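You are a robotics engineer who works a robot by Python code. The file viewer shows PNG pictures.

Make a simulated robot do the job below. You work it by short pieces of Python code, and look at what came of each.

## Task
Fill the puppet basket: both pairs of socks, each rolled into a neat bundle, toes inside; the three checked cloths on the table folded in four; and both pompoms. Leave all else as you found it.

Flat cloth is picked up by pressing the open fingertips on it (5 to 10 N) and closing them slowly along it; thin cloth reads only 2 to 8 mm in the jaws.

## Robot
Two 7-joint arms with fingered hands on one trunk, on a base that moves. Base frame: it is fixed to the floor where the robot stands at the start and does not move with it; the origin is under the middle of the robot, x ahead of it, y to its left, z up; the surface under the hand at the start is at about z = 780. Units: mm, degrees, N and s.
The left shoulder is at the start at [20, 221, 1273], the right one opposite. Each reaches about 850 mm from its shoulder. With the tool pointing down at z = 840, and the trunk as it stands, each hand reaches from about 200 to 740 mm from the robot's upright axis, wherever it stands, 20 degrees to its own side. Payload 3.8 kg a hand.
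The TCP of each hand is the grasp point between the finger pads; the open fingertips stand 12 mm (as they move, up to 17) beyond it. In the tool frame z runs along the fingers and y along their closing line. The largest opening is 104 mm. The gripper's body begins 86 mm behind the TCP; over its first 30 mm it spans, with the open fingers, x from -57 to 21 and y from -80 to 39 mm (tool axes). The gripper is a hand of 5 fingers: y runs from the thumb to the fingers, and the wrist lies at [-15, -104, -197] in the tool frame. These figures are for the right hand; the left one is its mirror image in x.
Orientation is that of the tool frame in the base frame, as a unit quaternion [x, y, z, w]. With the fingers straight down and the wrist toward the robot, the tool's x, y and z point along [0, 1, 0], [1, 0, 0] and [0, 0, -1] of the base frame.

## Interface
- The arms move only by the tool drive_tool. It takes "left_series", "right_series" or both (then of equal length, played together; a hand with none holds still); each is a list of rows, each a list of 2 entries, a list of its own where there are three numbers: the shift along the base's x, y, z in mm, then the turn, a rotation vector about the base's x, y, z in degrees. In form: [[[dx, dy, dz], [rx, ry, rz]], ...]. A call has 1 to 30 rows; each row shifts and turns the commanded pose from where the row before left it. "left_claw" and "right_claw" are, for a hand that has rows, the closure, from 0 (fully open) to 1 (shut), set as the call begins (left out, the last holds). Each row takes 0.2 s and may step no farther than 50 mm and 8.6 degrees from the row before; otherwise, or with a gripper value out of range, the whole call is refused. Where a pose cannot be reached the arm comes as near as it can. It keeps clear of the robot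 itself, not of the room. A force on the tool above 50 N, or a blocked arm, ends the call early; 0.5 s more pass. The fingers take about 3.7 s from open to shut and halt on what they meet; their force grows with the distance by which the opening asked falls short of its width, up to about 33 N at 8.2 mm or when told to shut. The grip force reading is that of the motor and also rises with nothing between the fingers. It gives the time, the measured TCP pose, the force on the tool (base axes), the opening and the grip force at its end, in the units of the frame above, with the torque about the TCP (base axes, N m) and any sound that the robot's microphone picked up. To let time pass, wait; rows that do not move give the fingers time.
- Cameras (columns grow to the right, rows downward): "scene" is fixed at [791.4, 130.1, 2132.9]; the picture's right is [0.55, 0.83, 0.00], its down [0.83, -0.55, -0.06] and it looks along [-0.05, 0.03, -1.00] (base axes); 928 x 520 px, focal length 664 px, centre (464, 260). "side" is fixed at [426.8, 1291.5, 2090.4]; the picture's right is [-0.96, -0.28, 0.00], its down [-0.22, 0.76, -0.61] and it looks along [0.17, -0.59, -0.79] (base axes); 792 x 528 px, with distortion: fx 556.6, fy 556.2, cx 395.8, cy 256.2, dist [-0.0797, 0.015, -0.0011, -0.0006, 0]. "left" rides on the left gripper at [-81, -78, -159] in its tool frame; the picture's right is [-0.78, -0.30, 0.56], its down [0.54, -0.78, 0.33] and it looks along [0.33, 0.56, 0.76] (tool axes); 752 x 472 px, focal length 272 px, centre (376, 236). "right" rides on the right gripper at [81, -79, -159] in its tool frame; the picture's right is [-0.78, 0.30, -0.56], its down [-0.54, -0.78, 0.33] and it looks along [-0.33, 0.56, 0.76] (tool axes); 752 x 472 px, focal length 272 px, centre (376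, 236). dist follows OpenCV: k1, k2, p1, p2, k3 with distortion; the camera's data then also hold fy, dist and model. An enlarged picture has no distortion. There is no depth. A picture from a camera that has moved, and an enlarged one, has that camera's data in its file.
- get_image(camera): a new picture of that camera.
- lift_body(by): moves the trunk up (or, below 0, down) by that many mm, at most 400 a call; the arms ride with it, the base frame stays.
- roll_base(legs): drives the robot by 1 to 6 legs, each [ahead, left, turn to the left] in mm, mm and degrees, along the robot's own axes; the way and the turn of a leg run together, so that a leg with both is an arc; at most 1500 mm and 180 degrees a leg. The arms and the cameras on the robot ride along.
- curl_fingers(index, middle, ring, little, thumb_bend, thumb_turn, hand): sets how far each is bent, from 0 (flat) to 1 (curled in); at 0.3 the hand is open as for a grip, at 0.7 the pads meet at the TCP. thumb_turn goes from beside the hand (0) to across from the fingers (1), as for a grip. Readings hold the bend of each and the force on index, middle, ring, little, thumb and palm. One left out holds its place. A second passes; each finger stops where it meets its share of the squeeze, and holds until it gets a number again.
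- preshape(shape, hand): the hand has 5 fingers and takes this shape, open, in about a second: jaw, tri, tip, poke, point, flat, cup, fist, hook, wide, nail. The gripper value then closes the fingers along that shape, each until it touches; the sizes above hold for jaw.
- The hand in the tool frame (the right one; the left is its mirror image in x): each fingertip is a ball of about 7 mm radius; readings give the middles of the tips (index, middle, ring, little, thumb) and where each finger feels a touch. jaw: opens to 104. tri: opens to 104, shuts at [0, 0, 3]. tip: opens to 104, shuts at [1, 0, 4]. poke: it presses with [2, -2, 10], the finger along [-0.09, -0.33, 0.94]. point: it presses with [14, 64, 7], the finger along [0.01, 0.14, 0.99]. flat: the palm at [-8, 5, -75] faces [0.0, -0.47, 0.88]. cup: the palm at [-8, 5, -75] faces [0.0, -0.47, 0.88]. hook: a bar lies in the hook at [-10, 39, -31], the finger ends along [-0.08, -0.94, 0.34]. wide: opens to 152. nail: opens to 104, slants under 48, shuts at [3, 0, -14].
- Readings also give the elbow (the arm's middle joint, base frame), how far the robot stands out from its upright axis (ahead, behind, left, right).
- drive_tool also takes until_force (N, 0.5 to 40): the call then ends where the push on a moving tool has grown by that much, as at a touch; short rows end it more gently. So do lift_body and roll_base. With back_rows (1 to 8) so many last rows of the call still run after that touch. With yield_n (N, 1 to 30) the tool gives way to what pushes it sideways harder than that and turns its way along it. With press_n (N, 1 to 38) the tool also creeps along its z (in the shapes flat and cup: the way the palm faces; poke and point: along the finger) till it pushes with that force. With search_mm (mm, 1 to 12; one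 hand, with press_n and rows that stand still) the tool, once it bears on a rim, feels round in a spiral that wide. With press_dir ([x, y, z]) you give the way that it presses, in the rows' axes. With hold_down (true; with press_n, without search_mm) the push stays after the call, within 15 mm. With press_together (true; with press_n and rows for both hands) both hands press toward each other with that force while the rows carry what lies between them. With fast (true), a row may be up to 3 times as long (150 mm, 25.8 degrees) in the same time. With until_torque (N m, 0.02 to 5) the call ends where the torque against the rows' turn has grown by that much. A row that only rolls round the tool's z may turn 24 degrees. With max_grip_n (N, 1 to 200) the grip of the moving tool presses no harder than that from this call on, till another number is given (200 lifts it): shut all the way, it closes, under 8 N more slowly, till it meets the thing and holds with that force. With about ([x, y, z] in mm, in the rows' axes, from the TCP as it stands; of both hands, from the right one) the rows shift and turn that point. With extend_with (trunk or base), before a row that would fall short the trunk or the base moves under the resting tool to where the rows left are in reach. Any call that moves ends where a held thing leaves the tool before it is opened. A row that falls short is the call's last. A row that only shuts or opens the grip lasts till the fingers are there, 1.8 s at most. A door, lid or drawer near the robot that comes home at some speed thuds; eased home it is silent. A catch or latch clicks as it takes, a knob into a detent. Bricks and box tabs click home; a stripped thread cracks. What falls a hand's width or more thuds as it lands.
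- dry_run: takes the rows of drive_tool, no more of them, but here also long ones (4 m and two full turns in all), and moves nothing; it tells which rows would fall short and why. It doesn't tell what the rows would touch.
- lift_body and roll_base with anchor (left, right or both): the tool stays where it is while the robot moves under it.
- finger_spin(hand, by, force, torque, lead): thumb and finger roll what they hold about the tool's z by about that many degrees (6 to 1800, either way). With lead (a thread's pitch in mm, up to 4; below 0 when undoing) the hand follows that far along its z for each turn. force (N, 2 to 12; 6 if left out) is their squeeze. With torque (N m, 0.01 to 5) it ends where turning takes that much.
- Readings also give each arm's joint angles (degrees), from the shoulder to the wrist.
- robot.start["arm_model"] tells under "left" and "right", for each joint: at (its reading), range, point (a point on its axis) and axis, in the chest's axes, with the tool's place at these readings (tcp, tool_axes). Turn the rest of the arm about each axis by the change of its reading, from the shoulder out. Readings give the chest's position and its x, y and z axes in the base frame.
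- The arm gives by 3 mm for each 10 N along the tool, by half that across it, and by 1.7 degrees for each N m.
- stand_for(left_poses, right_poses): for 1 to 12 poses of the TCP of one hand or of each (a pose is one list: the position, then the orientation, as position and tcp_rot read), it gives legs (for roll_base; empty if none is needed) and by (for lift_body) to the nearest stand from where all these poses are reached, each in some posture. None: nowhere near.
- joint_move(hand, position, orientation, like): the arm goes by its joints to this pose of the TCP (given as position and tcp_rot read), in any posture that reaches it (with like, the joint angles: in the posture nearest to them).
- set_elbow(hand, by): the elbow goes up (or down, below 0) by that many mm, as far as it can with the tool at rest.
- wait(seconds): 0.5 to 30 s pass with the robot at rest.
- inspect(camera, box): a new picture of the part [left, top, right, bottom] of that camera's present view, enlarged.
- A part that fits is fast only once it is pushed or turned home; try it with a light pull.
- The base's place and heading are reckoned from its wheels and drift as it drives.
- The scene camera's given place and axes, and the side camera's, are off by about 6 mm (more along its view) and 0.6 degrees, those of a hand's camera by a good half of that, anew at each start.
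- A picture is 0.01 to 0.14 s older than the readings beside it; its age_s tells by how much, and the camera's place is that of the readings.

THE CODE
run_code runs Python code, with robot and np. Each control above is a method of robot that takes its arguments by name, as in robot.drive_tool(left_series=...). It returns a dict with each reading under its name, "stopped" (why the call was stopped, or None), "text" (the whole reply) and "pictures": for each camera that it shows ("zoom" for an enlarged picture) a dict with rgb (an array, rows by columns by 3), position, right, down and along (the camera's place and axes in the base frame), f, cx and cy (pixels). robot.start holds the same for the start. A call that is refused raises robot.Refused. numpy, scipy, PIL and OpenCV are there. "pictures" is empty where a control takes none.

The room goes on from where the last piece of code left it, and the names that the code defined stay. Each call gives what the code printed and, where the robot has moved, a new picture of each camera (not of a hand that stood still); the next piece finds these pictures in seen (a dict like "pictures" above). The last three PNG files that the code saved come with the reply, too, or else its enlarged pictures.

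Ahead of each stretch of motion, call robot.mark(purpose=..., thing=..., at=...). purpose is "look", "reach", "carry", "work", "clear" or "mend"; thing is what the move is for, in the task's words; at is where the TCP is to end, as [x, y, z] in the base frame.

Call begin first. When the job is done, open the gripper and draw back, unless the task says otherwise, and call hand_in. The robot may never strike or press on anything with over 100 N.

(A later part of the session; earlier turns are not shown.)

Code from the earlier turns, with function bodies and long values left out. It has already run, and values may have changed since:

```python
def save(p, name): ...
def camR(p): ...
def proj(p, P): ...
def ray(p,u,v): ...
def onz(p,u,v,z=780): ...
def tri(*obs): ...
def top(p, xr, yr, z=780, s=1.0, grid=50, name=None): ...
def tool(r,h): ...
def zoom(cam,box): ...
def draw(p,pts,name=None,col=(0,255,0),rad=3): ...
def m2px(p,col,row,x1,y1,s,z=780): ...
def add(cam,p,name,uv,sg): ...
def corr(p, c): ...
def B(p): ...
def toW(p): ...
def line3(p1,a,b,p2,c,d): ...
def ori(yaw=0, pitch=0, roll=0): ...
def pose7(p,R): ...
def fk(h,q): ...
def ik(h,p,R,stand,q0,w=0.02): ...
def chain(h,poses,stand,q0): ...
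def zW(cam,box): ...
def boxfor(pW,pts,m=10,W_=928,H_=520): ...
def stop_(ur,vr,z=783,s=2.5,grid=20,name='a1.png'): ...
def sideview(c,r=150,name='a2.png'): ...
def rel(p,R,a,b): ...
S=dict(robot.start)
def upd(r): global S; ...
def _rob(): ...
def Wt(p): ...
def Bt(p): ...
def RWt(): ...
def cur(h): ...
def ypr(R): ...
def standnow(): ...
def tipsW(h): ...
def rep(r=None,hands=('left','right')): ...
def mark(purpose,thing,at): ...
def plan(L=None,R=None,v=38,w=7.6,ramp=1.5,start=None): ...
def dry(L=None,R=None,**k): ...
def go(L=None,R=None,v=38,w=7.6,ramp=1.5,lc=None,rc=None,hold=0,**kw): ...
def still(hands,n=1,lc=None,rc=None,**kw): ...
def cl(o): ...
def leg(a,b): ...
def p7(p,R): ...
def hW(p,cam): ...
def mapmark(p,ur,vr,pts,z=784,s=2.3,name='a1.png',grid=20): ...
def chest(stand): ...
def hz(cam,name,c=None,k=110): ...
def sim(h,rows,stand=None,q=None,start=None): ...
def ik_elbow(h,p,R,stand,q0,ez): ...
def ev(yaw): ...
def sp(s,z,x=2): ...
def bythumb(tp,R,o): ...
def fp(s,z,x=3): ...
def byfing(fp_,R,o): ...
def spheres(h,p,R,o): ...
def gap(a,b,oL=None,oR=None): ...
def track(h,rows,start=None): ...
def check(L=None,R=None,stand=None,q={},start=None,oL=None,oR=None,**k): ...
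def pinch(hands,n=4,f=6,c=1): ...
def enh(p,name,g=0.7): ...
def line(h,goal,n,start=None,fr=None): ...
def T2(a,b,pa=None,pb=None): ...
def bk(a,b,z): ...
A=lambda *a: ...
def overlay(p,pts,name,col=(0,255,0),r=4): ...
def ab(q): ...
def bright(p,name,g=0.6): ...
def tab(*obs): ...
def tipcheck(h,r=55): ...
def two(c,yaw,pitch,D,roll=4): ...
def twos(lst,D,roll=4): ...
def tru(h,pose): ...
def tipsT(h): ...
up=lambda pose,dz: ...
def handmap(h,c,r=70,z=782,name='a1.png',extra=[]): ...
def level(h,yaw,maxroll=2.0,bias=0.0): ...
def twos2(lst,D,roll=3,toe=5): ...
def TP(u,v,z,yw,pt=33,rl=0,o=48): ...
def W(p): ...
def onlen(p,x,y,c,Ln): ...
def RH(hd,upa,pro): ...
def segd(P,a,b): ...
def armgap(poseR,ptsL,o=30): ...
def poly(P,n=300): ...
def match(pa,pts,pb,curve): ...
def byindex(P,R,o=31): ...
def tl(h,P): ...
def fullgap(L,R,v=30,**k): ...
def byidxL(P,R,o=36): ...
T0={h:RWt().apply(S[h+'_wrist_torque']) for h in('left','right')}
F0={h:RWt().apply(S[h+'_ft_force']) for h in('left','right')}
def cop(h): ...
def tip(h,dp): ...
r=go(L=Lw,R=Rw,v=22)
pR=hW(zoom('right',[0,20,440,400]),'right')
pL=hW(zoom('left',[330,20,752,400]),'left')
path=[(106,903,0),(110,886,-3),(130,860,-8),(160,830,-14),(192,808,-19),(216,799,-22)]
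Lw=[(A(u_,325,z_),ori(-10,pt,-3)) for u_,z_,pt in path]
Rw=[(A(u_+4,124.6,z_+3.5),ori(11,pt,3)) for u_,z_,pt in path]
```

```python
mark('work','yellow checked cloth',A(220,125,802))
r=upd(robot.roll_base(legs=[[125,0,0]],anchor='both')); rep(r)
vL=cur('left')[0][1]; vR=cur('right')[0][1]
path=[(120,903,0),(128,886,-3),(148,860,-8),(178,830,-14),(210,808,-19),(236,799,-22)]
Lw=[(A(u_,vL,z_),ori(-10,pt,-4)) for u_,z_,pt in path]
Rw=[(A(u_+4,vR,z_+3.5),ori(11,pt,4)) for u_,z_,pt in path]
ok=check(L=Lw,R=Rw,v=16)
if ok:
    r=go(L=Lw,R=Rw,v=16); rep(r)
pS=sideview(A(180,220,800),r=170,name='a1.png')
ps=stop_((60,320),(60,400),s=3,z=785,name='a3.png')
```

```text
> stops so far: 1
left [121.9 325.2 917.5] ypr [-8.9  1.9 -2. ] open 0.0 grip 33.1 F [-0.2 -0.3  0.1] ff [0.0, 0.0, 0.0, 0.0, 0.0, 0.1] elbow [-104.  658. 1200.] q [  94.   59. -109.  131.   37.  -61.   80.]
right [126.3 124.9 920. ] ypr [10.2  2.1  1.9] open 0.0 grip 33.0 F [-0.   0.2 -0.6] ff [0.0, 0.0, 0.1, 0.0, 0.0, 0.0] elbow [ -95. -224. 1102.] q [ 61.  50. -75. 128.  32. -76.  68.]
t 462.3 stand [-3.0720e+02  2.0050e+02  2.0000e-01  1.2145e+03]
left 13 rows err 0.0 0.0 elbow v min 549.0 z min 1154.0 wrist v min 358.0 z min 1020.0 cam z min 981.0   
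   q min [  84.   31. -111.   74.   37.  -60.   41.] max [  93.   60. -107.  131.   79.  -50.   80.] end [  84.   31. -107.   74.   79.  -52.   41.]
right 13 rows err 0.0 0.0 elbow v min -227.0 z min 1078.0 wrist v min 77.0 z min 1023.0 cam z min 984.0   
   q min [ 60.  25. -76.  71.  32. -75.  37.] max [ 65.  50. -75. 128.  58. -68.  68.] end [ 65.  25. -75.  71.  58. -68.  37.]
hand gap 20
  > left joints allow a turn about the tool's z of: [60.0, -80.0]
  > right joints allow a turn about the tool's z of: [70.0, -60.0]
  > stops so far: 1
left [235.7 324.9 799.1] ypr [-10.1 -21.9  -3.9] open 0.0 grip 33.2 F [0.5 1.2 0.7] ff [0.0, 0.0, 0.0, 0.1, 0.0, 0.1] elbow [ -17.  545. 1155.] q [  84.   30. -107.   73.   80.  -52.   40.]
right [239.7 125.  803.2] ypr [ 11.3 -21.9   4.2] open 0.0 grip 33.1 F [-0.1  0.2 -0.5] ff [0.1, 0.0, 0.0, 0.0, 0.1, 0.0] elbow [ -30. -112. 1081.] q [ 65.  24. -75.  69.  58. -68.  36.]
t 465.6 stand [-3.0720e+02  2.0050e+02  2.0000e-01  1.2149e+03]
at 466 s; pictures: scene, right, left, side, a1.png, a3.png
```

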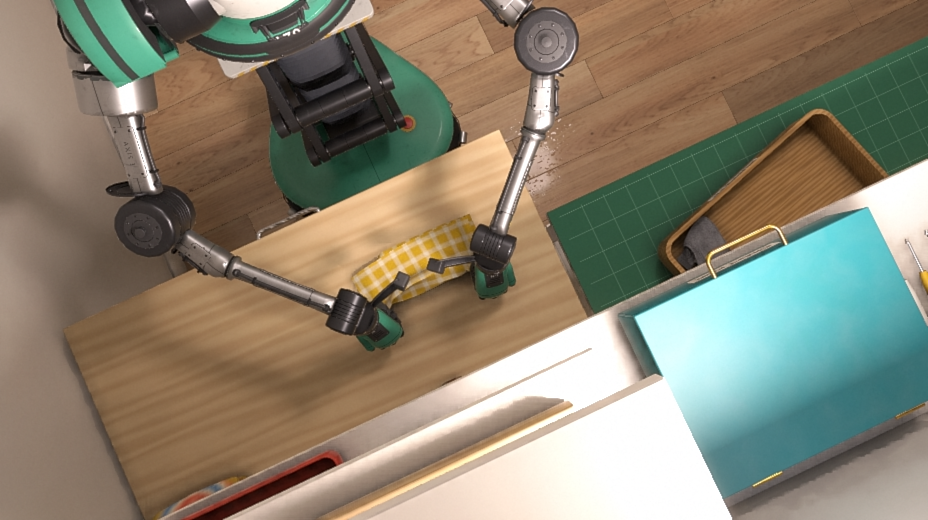

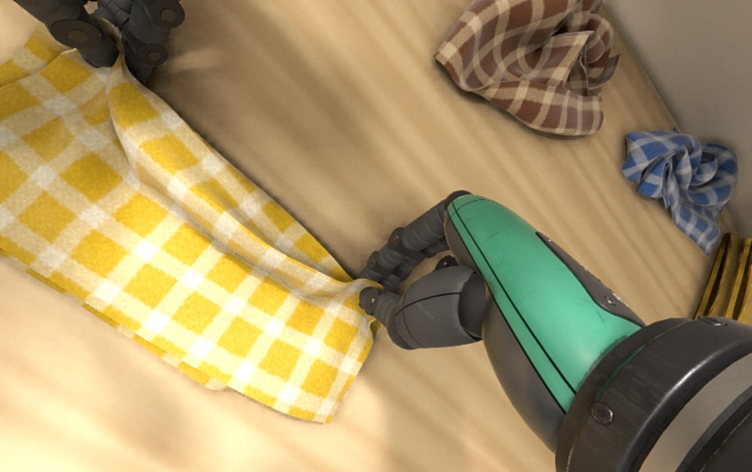

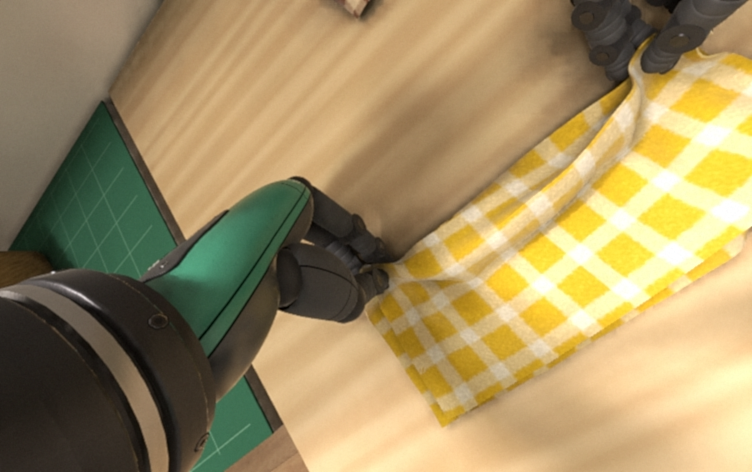

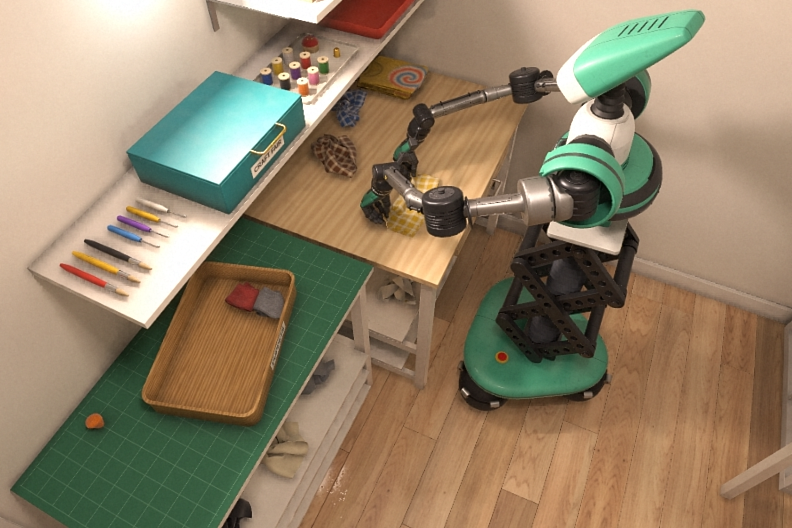

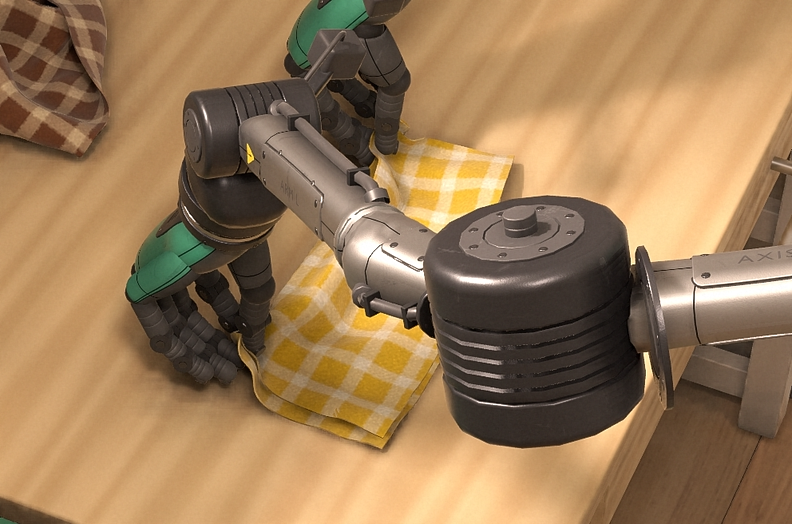

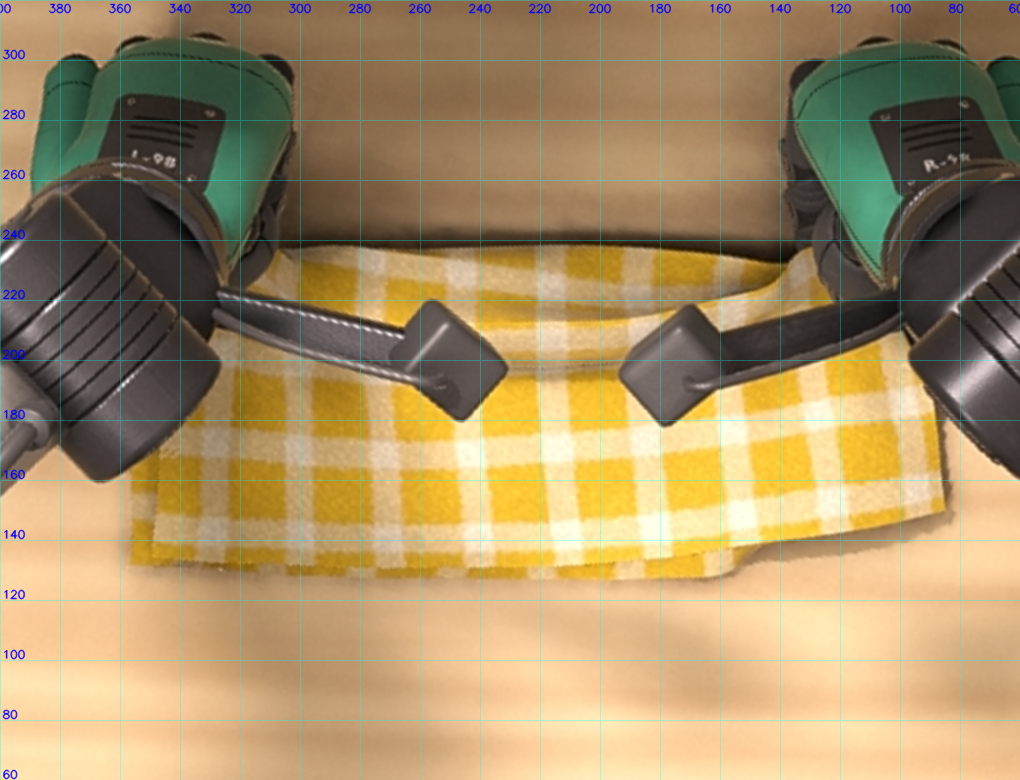

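```python
Lw=[(A(205,vL,835),ori(-10,-14,-4)),(A(150,vL,885),ori(-10,-6,-4)),(A(128,vL,915),ori(-10,-4,-4))]
Rw=[(A(209,vR,839),ori(11,-14,4)),(A(154,vR,890),ori(11,-6,4)),(A(132,vR,922),ori(11,-4,4))]
print(check(L=Lw,R=Rw,v=20))
mark('mend','yellow checked cloth',Rw[-1][0])
r=go(L=Lw,R=Rw,v=20); rep(r)
pS=sideview(A(135,200,850),r=170,name='a1.png')
ps=stop_((60,260),(50,400),s=3,z=820,name='a3.png')
pL=hW(zoom('left',[430,20,752,300]),'left'); save(pL,'a2.png')
```

```text
left 10 rows err 0.0 0.0 elbow v min 556.0 z min 1159.0 wrist v min 358.0 z min 1024.0 cam z min 986.0   
   q min [  85.   32. -108.   77.   48.  -59.   43.] max [  94.   58. -107.  126.   77.  -51.   73.] end [  94.   58. -107.  126.   48.  -59.   73.]
right 10 rows err 0.0 0.0 elbow v min -221.0 z min 1080.0 wrist v min 79.0 z min 1028.0 cam z min 990.0   
   q min [ 61.  26. -75.  74.  41. -76.  39.] max [ 64.  49. -72. 124.  57. -68.  63.] end [ 62.  49. -72. 124.  41. -76.  63.]
hand gap 21
True
  > left joints allow a turn about the tool's z of: [220.0, -110.0]
  > right joints allow a turn about the tool's z of: [110.0, -220.0]
  > stops so far: 1
left [128.  325.3 915.1] ypr [-9.8 -3.8 -4.2] open 0.0 grip 33.1 F [0.3 0.1 0.1] ff [0.0, 0.0, 0.0, 0.1, 0.1, 0.0] elbow [ -98.  654. 1208.] q [  97.   58. -110.  126.   49.  -57.   74.]
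right [132.1 124.4 922. ] ypr [10.9 -4.1  3.9] open 0.0 grip 32.9 F [-0.2  0.5 -0.5] ff [0.0, 0.0, 0.0, 0.0, 0.1, 0.1] elbow [ -87. -220. 1107.] q [ 63.  48. -73. 123.  42. -76.  63.]
t 468.0 stand [-3.0720e+02  2.0050e+02  2.0000e-01  1.2139e+03]
at 469 s; pictures: scene, right, left, side, a1.png, a3.png, a2.png
```

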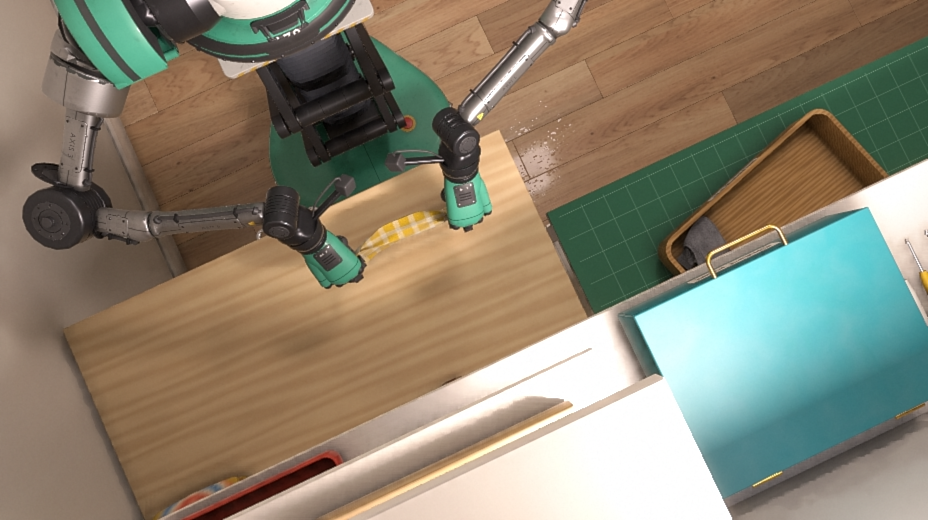

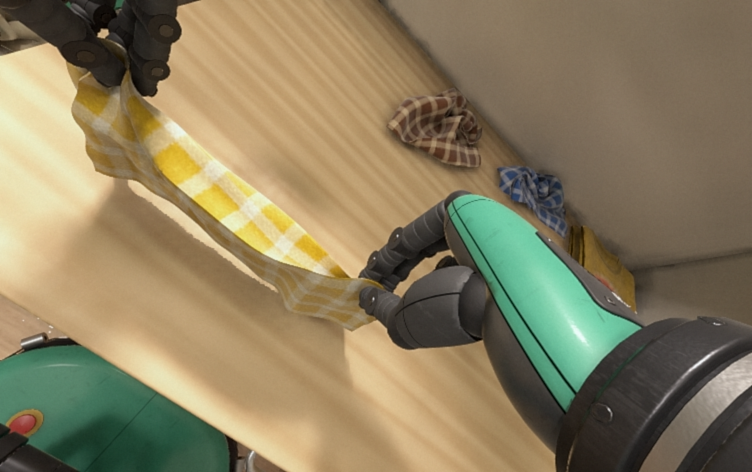

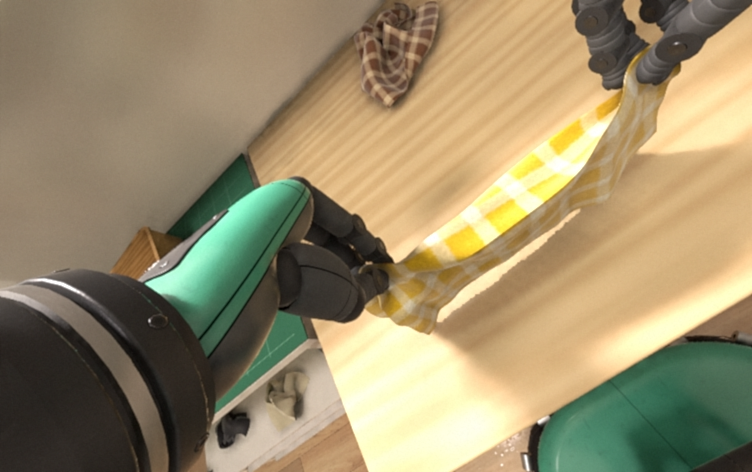

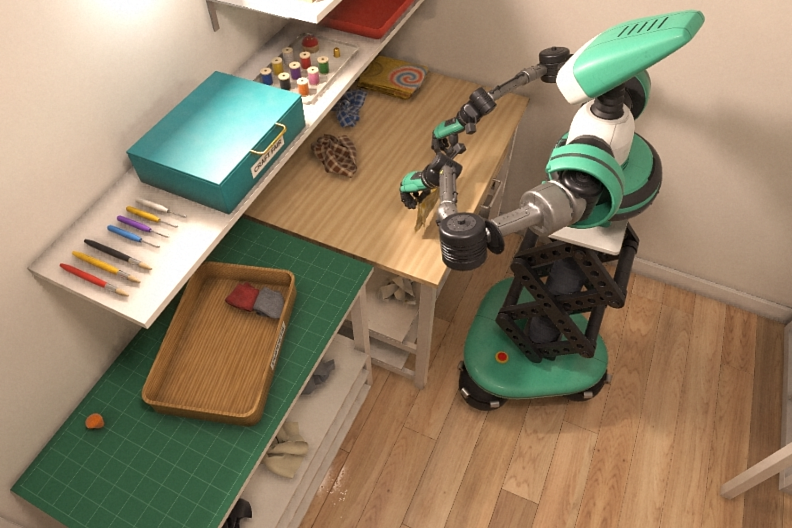

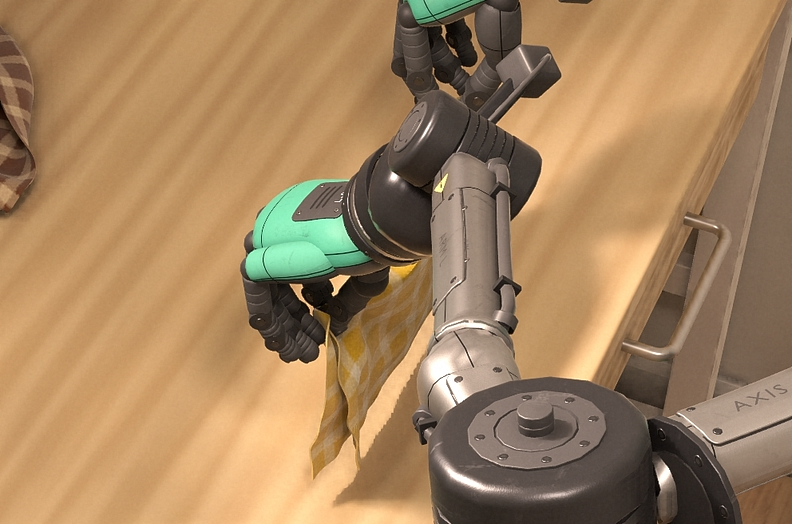

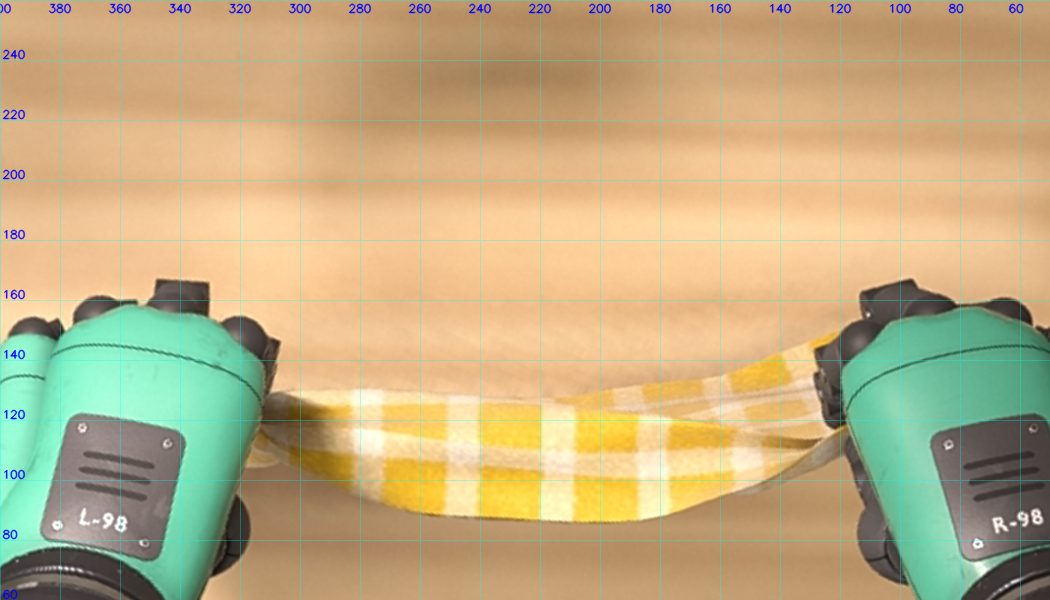

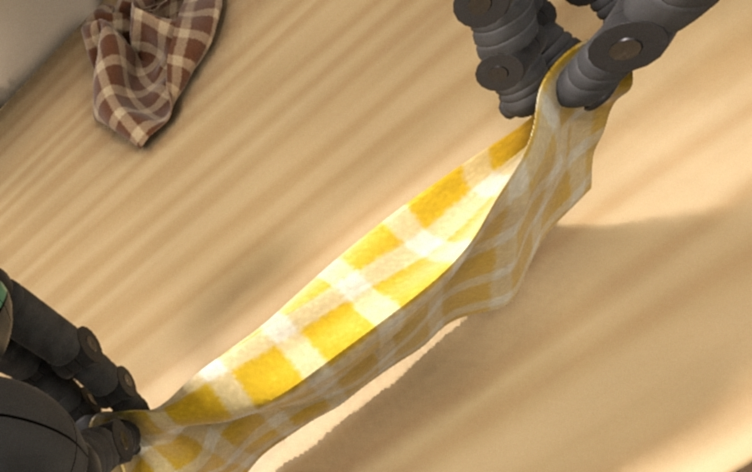

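```python
path=[(132,2,897,-6),(160,22,884,-8),(196,42,872,-10),(232,50,842,-14),(264,50,812,-19),(292,50,799,-22)]
Lw=[(A(u_,vL+dv,z_),ori(-13,pt,-4)) for u_,dv,z_,pt in path]
Rw=[(A(u_+4,vR+dv,z_+3.5),ori(8,pt,4)) for u_,dv,z_,pt in path]
ok=check(L=Lw,R=Rw,v=20)
mark('work','yellow checked cloth',Rw[-1][0])
if ok:
    r=go(L=Lw,R=Rw,v=20); rep(r)
pS=sideview(A(240,270,800),r=170,name='a1.png')
ps=stop_((120,380),(100,440),s=3,z=785,name='a3.png')
```

```text
left 13 rows err 0.0 0.0 elbow v min 525.0 z min 1145.0 wrist v min 371.0 z min 1020.0 cam z min 981.0   
   q min [  82.   26. -111.   54.   49.  -57.   18.] max [  97.   58. -105.  126.   92.  -46.   73.] end [  82.   26. -105.   54.   92.  -52.   18.]
right 13 rows err 0.0 0.0 elbow v min -219.0 z min 1081.0 wrist v min 81.0 z min 1023.0 cam z min 984.0   
   q min [ 62.   5. -75.  41.  40. -76.  30.] max [ 69.  48. -73. 123.  58. -65.  66.] end [ 69.   5. -73.  41.  58. -65.  30.]
hand gap 20
  > left joints allow a turn about the tool's z of: [30.0, -60.0]
  > right joints allow a turn about the tool's z of: [30.0, -30.0]
  > stops so far: 1
left [291.5 375.3 799.5] ypr [-13.4 -21.9  -3.9] open 0.0 grip 33.4 F [0.3 1.1 0.6] ff [0.0, 0.0, 0.1, 0.1, 0.0, 0.0] elbow [  -9.  520. 1144.] q [  82.   25. -104.   52.   92.  -52.   16.]
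right [296.3 175.7 802.7] ypr [  8.  -21.7   3.9] open 0.0 grip 33.2 F [-0.   0.1 -0.4] ff [0.0, 0.0, 0.1, 0.1, 0.0, 0.0] elbow [  -7.   -9. 1096.] q [ 69.   3. -72.  38.  58. -64.  28.]
t 471.6 stand [-3.0720e+02  2.0050e+02  2.0000e-01  1.2147e+03]
at 472 s; pictures: scene, right, left, side, a1.png, a3.png
```

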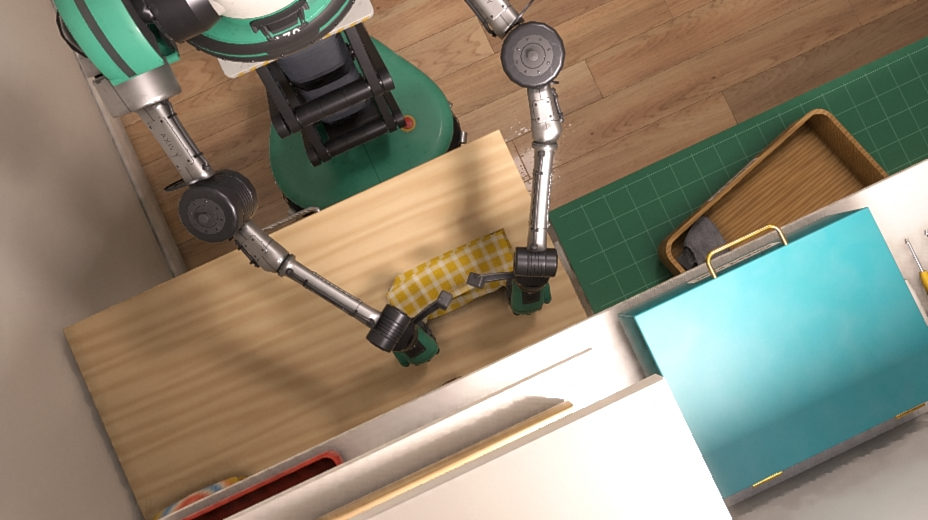

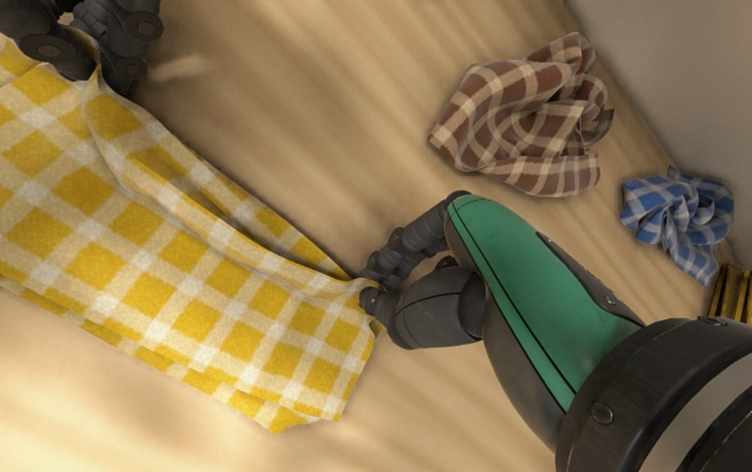

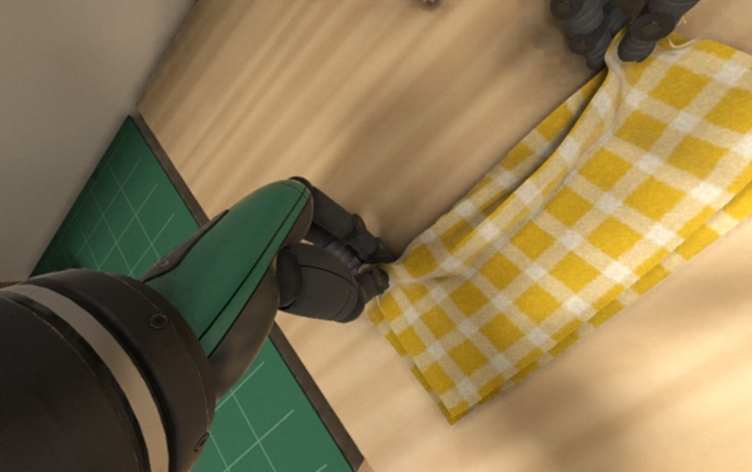

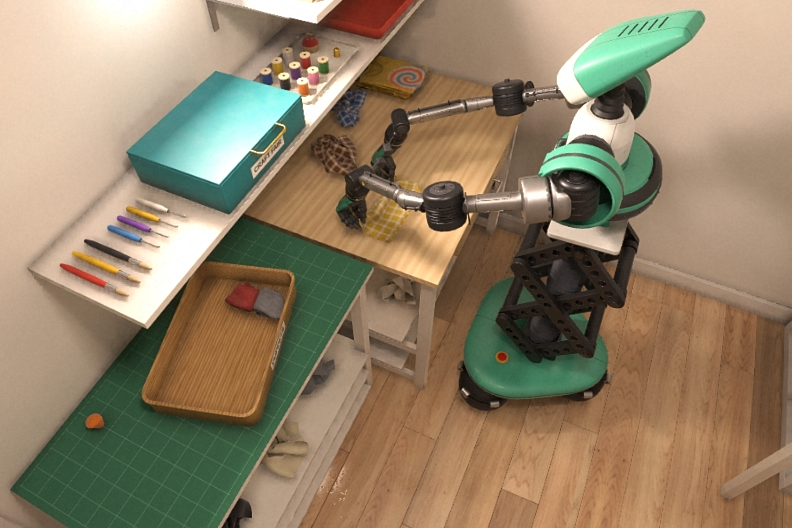

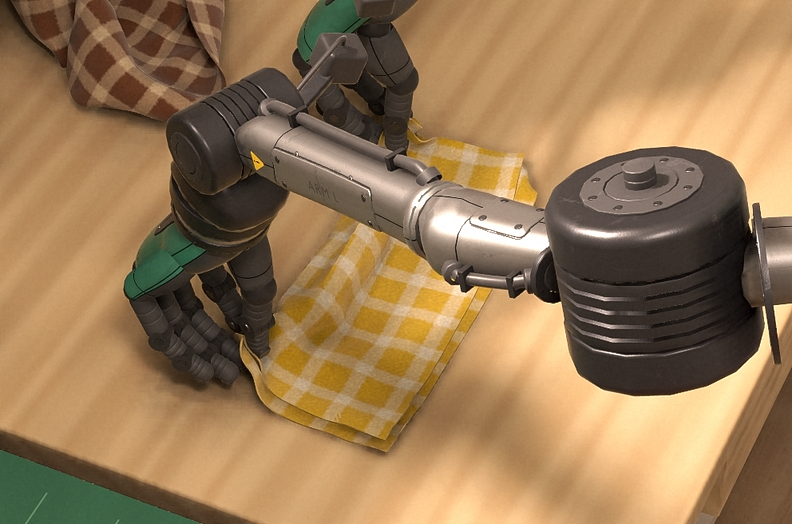

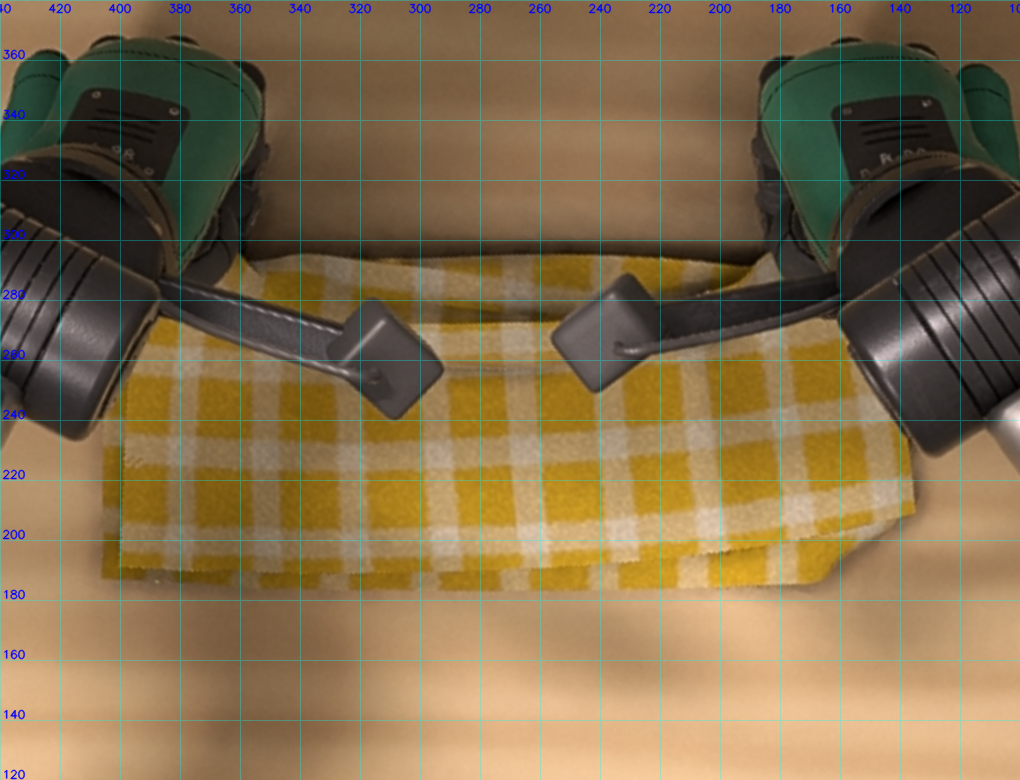

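```python
pl_,Rl_=cur('left'); pr_,Rr_=cur('right')
mark('clear','yellow checked cloth',pr_+A(10,-40,90))
r=go(L=[(pl_+A(4,0,2),Rl_)],R=[(pr_+A(2,0,2),Rr_)],v=3,ramp=0.5,hold=2,lc=cl(30),rc=cl(30))
Lw=[(pl_+A(20,0,14),Rl_),(pl_+A(26,4,50),ori(-18,-18,-4)),(A(290,385,885),ori(-45,-6,-2))]
Rw=[(pr_+A(20,0,14),Rr_),(pr_+A(26,-8,50),ori(10,-16,4)),(A(265,70,900),ori(14,0,4))]
print(check(L=Lw,R=Rw,v=20,oL=60,oR=30))
r=go(L=Lw,R=Rw,v=[12,20,30]); rep(r)
pS=sideview(A(250,270,790),r=150,name='a1.png')
ps=stop_((120,380),(100,440),s=3,z=786,name='a3.png')
```

```text
left 11 rows err 0.0 0.0 elbow v min 508.0 z min 1144.0 wrist v min 408.0 z min 1025.0 cam z min 986.0   
   q min [  82.   22. -104.   46.   93.  -54.  -19.] max [ 87.  42. -95.  73.  99. -47.  15.] end [ 85.  42. -95.  73.  99. -47. -19.]
right 11 rows err 0.0 0.0 elbow v min -206.0 z min 1099.0 wrist v min 17.0 z min 1027.0 cam z min 989.0   
   q min [ 63.  -0. -71.  30.  49. -65.  24.] max [ 72.  45. -68.  96.  59. -59.  40.] end [ 63.  45. -68.  96.  49. -59.  40.]
hand gap 20
True
  > left joints allow a turn about the tool's z of: [40.0, -140.0]
  > right joints allow a turn about the tool's z of: [130.0, -100.0]
  > stops so far: 1
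left [290.3 384.5 885.4] ypr [-44.8  -6.1  -2.2] open 29.6 grip 0.0 F [-0.   0.7  0.6] ff [0.0, 0.1, 0.1, 0.1, 0.1, 0.0] elbow [ -44.  594. 1170.] q [ 85.  42. -96.  71. 100. -47. -20.]
right [265.2  70.4 900.6] ypr [13.8  0.2  4. ] open 30.4 grip 0.1 F [-0.   0.3 -0.1] ff [0.1, 0.0, 0.0, 0.0, 0.0, 0.0] elbow [ -71. -208. 1115.] q [ 67.  45. -74.  95.  50. -56.  42.]
t 475.5 stand [-3.0720e+02  2.0050e+02  2.0000e-01  1.2143e+03]
at 476 s; pictures: scene, right, left, side, a1.png, a3.png
```

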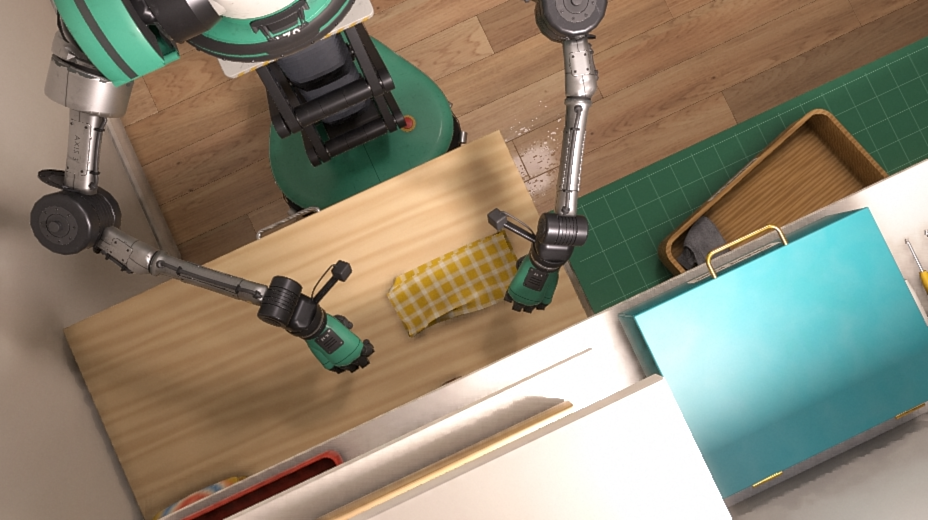

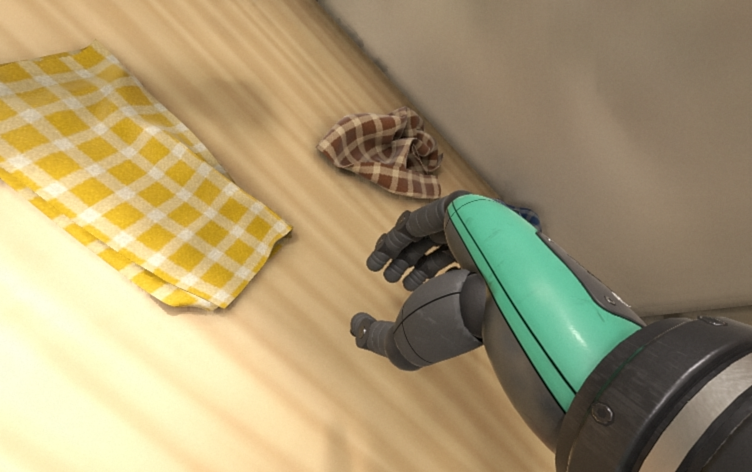

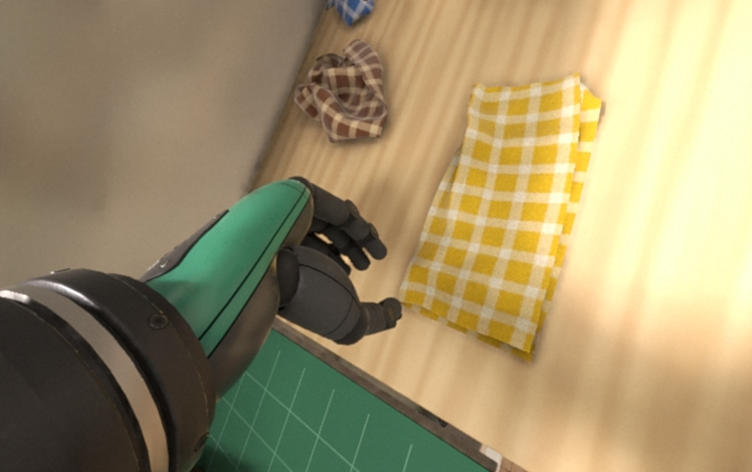

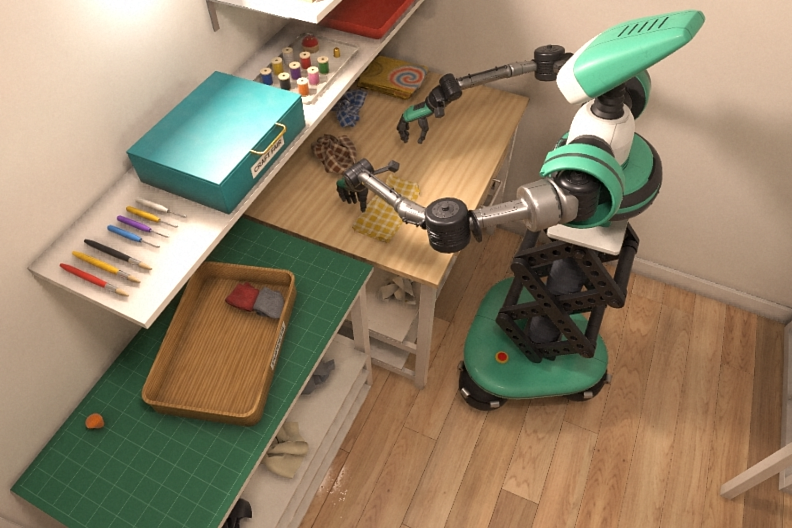

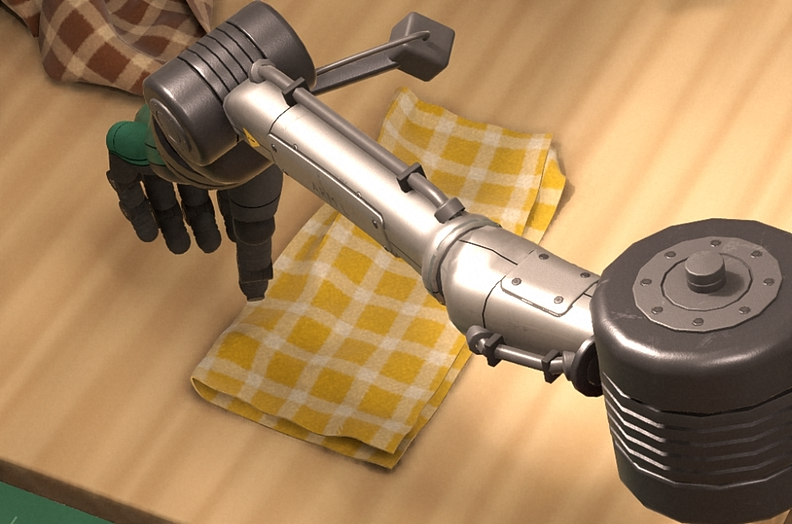

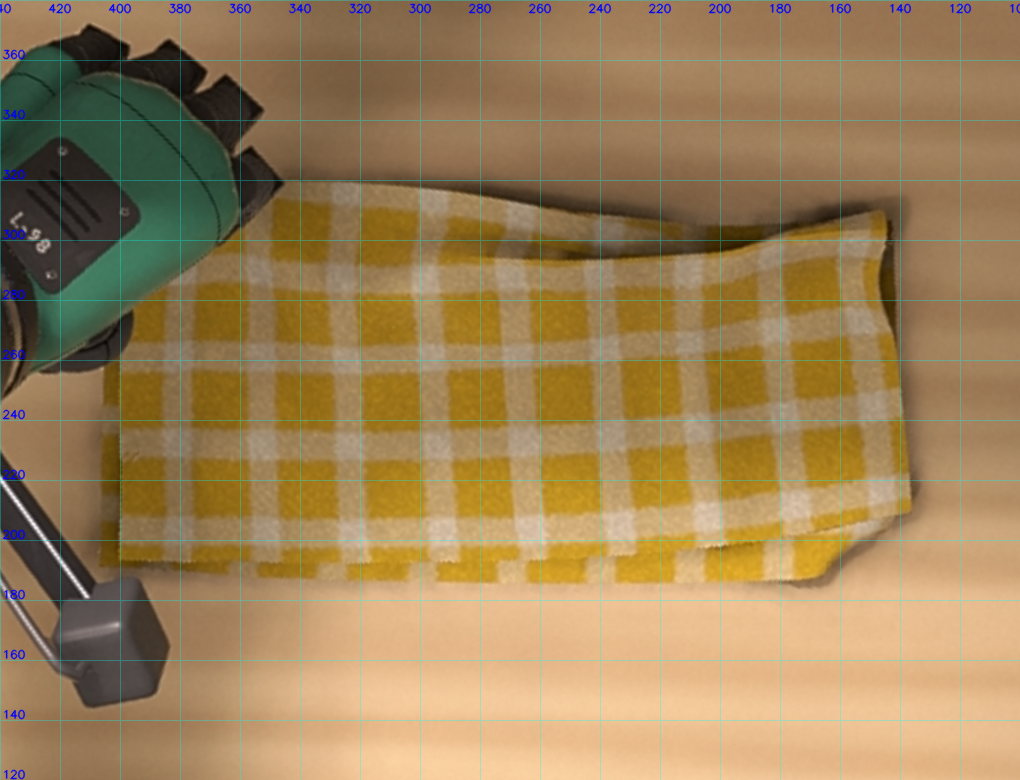

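```python
PL=(A(247,261,800),ori(-88.5,-0.3,0))
Lw=[(A(255,290,850),ori(-80,-1,0)),up(PL,14),PL]
Rw=line('right',(A(235,-10,905),ori(14,6,4)),3)
print(check(L=Lw,R=Rw,oL=70,v=28)); dry(L=Lw,R=Rw)
mark('reach','yellow checked cloth',PL[0])
r=go(L=Lw,v=[30,22,10],lc=cl(70),hold=2)
rep(r,['left']); print(tipsW('left').round(1))
T0['left']=RWt().apply(S['left_wrist_torque']); F0['left']=RWt().apply(S['left_ft_force'])
a_=handmap('left',A(247,268),r=100,z=784,name='a1.png')
ps=stop_((120,380),(100,440),s=3,z=786,name='a3.png')
```

```text
left 9 rows err 0.0 0.0 elbow v min 513.0 z min 1103.0 wrist v min 365.0 z min 998.0 cam z min 959.0   
   q min [ 72.  24. -95.  56. 100. -55. -72.] max [ 85.  42. -88.  74. 113. -47. -21.] end [ 72.  24. -88.  56. 113. -55. -72.]
right 9 rows err 0.0 0.0 elbow v min -269.0 z min 1115.0 wrist v min -68.0 z min 1089.0 cam z min 1060.0   
   q min [ 62.  46. -73.  97.  49. -56.  41.] max [ 67.  64. -72. 108.  50. -45.  43.] end [ 62.  64. -72. 108.  50. -45.  41.]
hand gap 158
True
dry 9 rows: every row is in reach
left fingertips at the last pose, as now bent (base frame): [[759.0, 108.0, 796.0], [776.0, 105.0, 796.0], [792.0, 102.0, 800.0], [807.0, 99.0, 812.0], [771.0, 151.0, 797.0]]
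right fingertips at the last pose, as now bent (base frame): [[737.0, -130.0, 904.0], [739.0, -147.0, 903.0], [741.0, -164.0, 904.0], [743.0, -178.0, 917.0], [693.0, -140.0, 900.0]]
  > left joints allow a turn about the tool's z of: [20.0, -30.0]
  > stops so far: 1
left [246.7 261.2 799.3] ypr [-88.7  -0.4   0.2] open 70.7 grip 0.0 F [-0.3  0.4  0.4] ff [0.0, 0.0, 0.0, 0.1, 0.1, 0.1] elbow [ -18.  508. 1105.] q [ 72.  23. -89.  54. 114. -55. -73.]
t 478.3 stand [-3.0720e+02  2.0050e+02  2.0000e-01  1.2147e+03]
[[241.7 219.5 794.9]
 [258.5 219.4 794.6]
 [275.3 219.7 799.1]
 [291.  218.3 812.5]
 [245.8 304.5 796.7]]
at 478 s; pictures: scene, left, side, a1.png, a3.png
```

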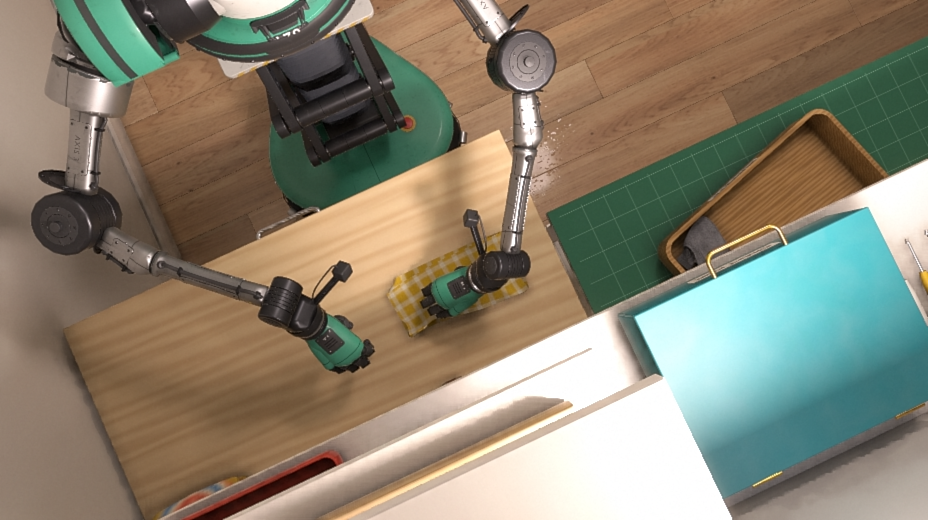

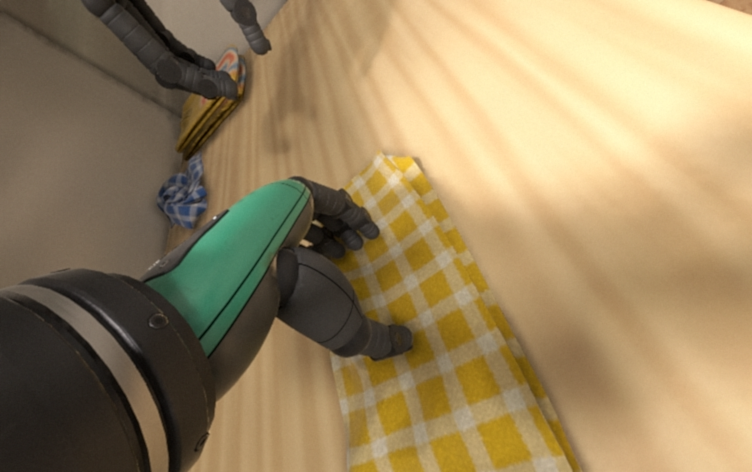

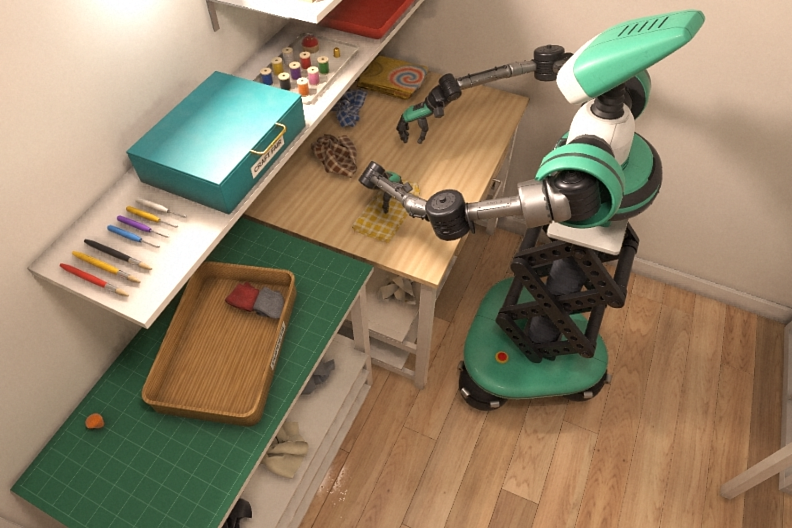

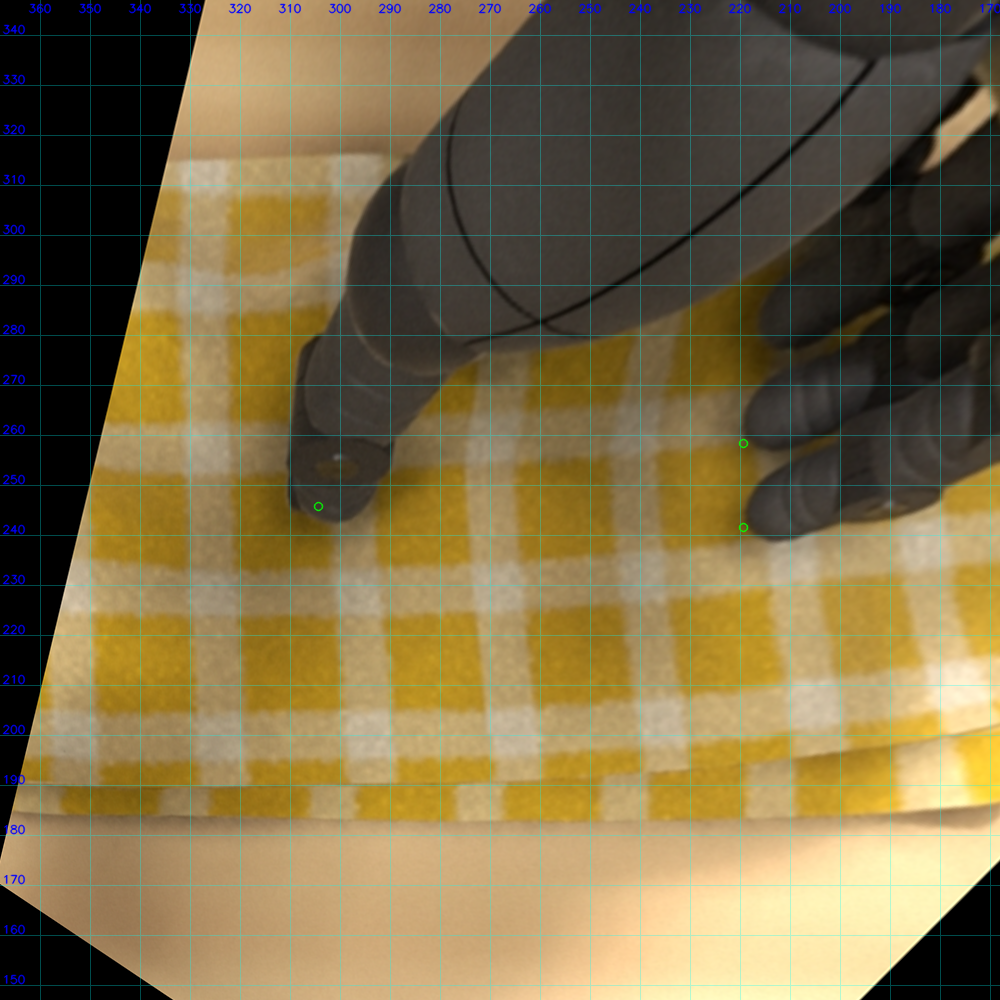

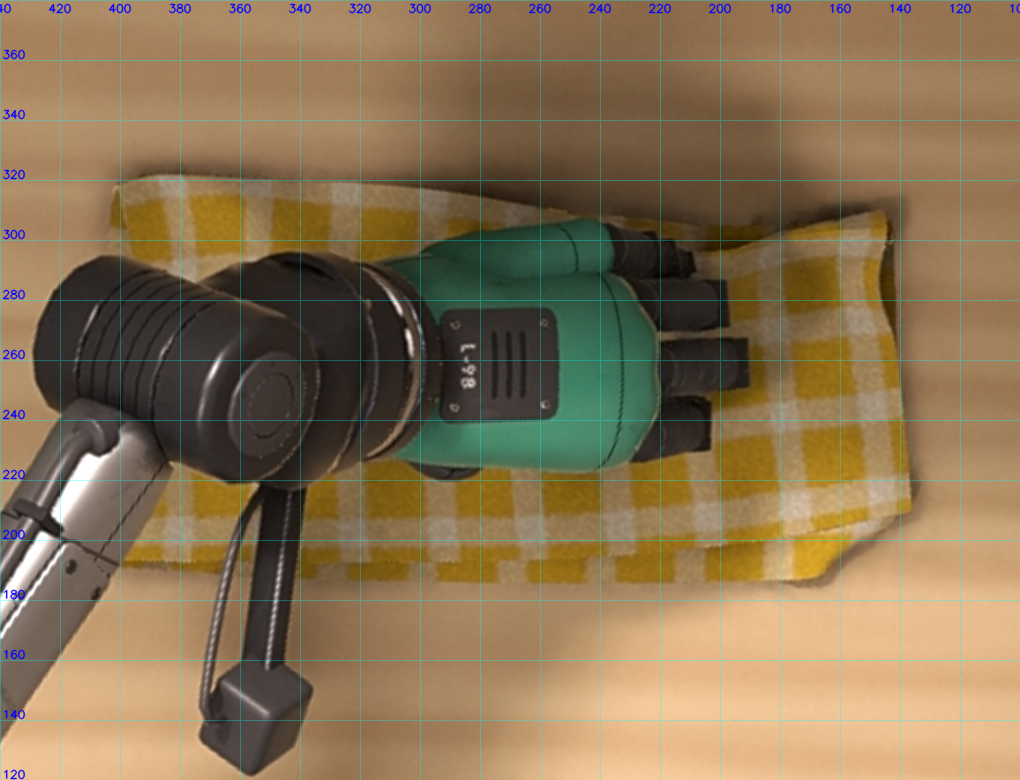

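```python
mark('work','yellow checked cloth',A(246,265,791))
r=go(L=[(A(246,265,795),ori(-88.5,0.2,0))],v=8)
r=still(['left'],3,press_n=7)
rep(r,['left']); cop('left')
```

```text
> left joints allow a turn about the tool's z of: [20.0, -30.0]
  > stops so far: 1
left [246.4 264.9 789.8] ypr [-88.7   0.3   0.1] open 71.1 grip 0.1 F [0.2 0.3 5.1] ff [0.0, 0.1, 0.1, 0.0, 0.1, 0.0] elbow [ -20.  505. 1099.] q [ 70.  22. -88.  52. 115. -56. -76.]
t 480.2 stand [-3.0720e+02  2.0050e+02  2.0000e-01  1.2149e+03]
left F [ 0.4 -0.   4.7] T [ 0.01 -0.03  0.  ] cop u,v 6 3 tips z [785.9 785.6 790.1 803.5 786.6]
at 480 s; pictures: scene, left, side
```

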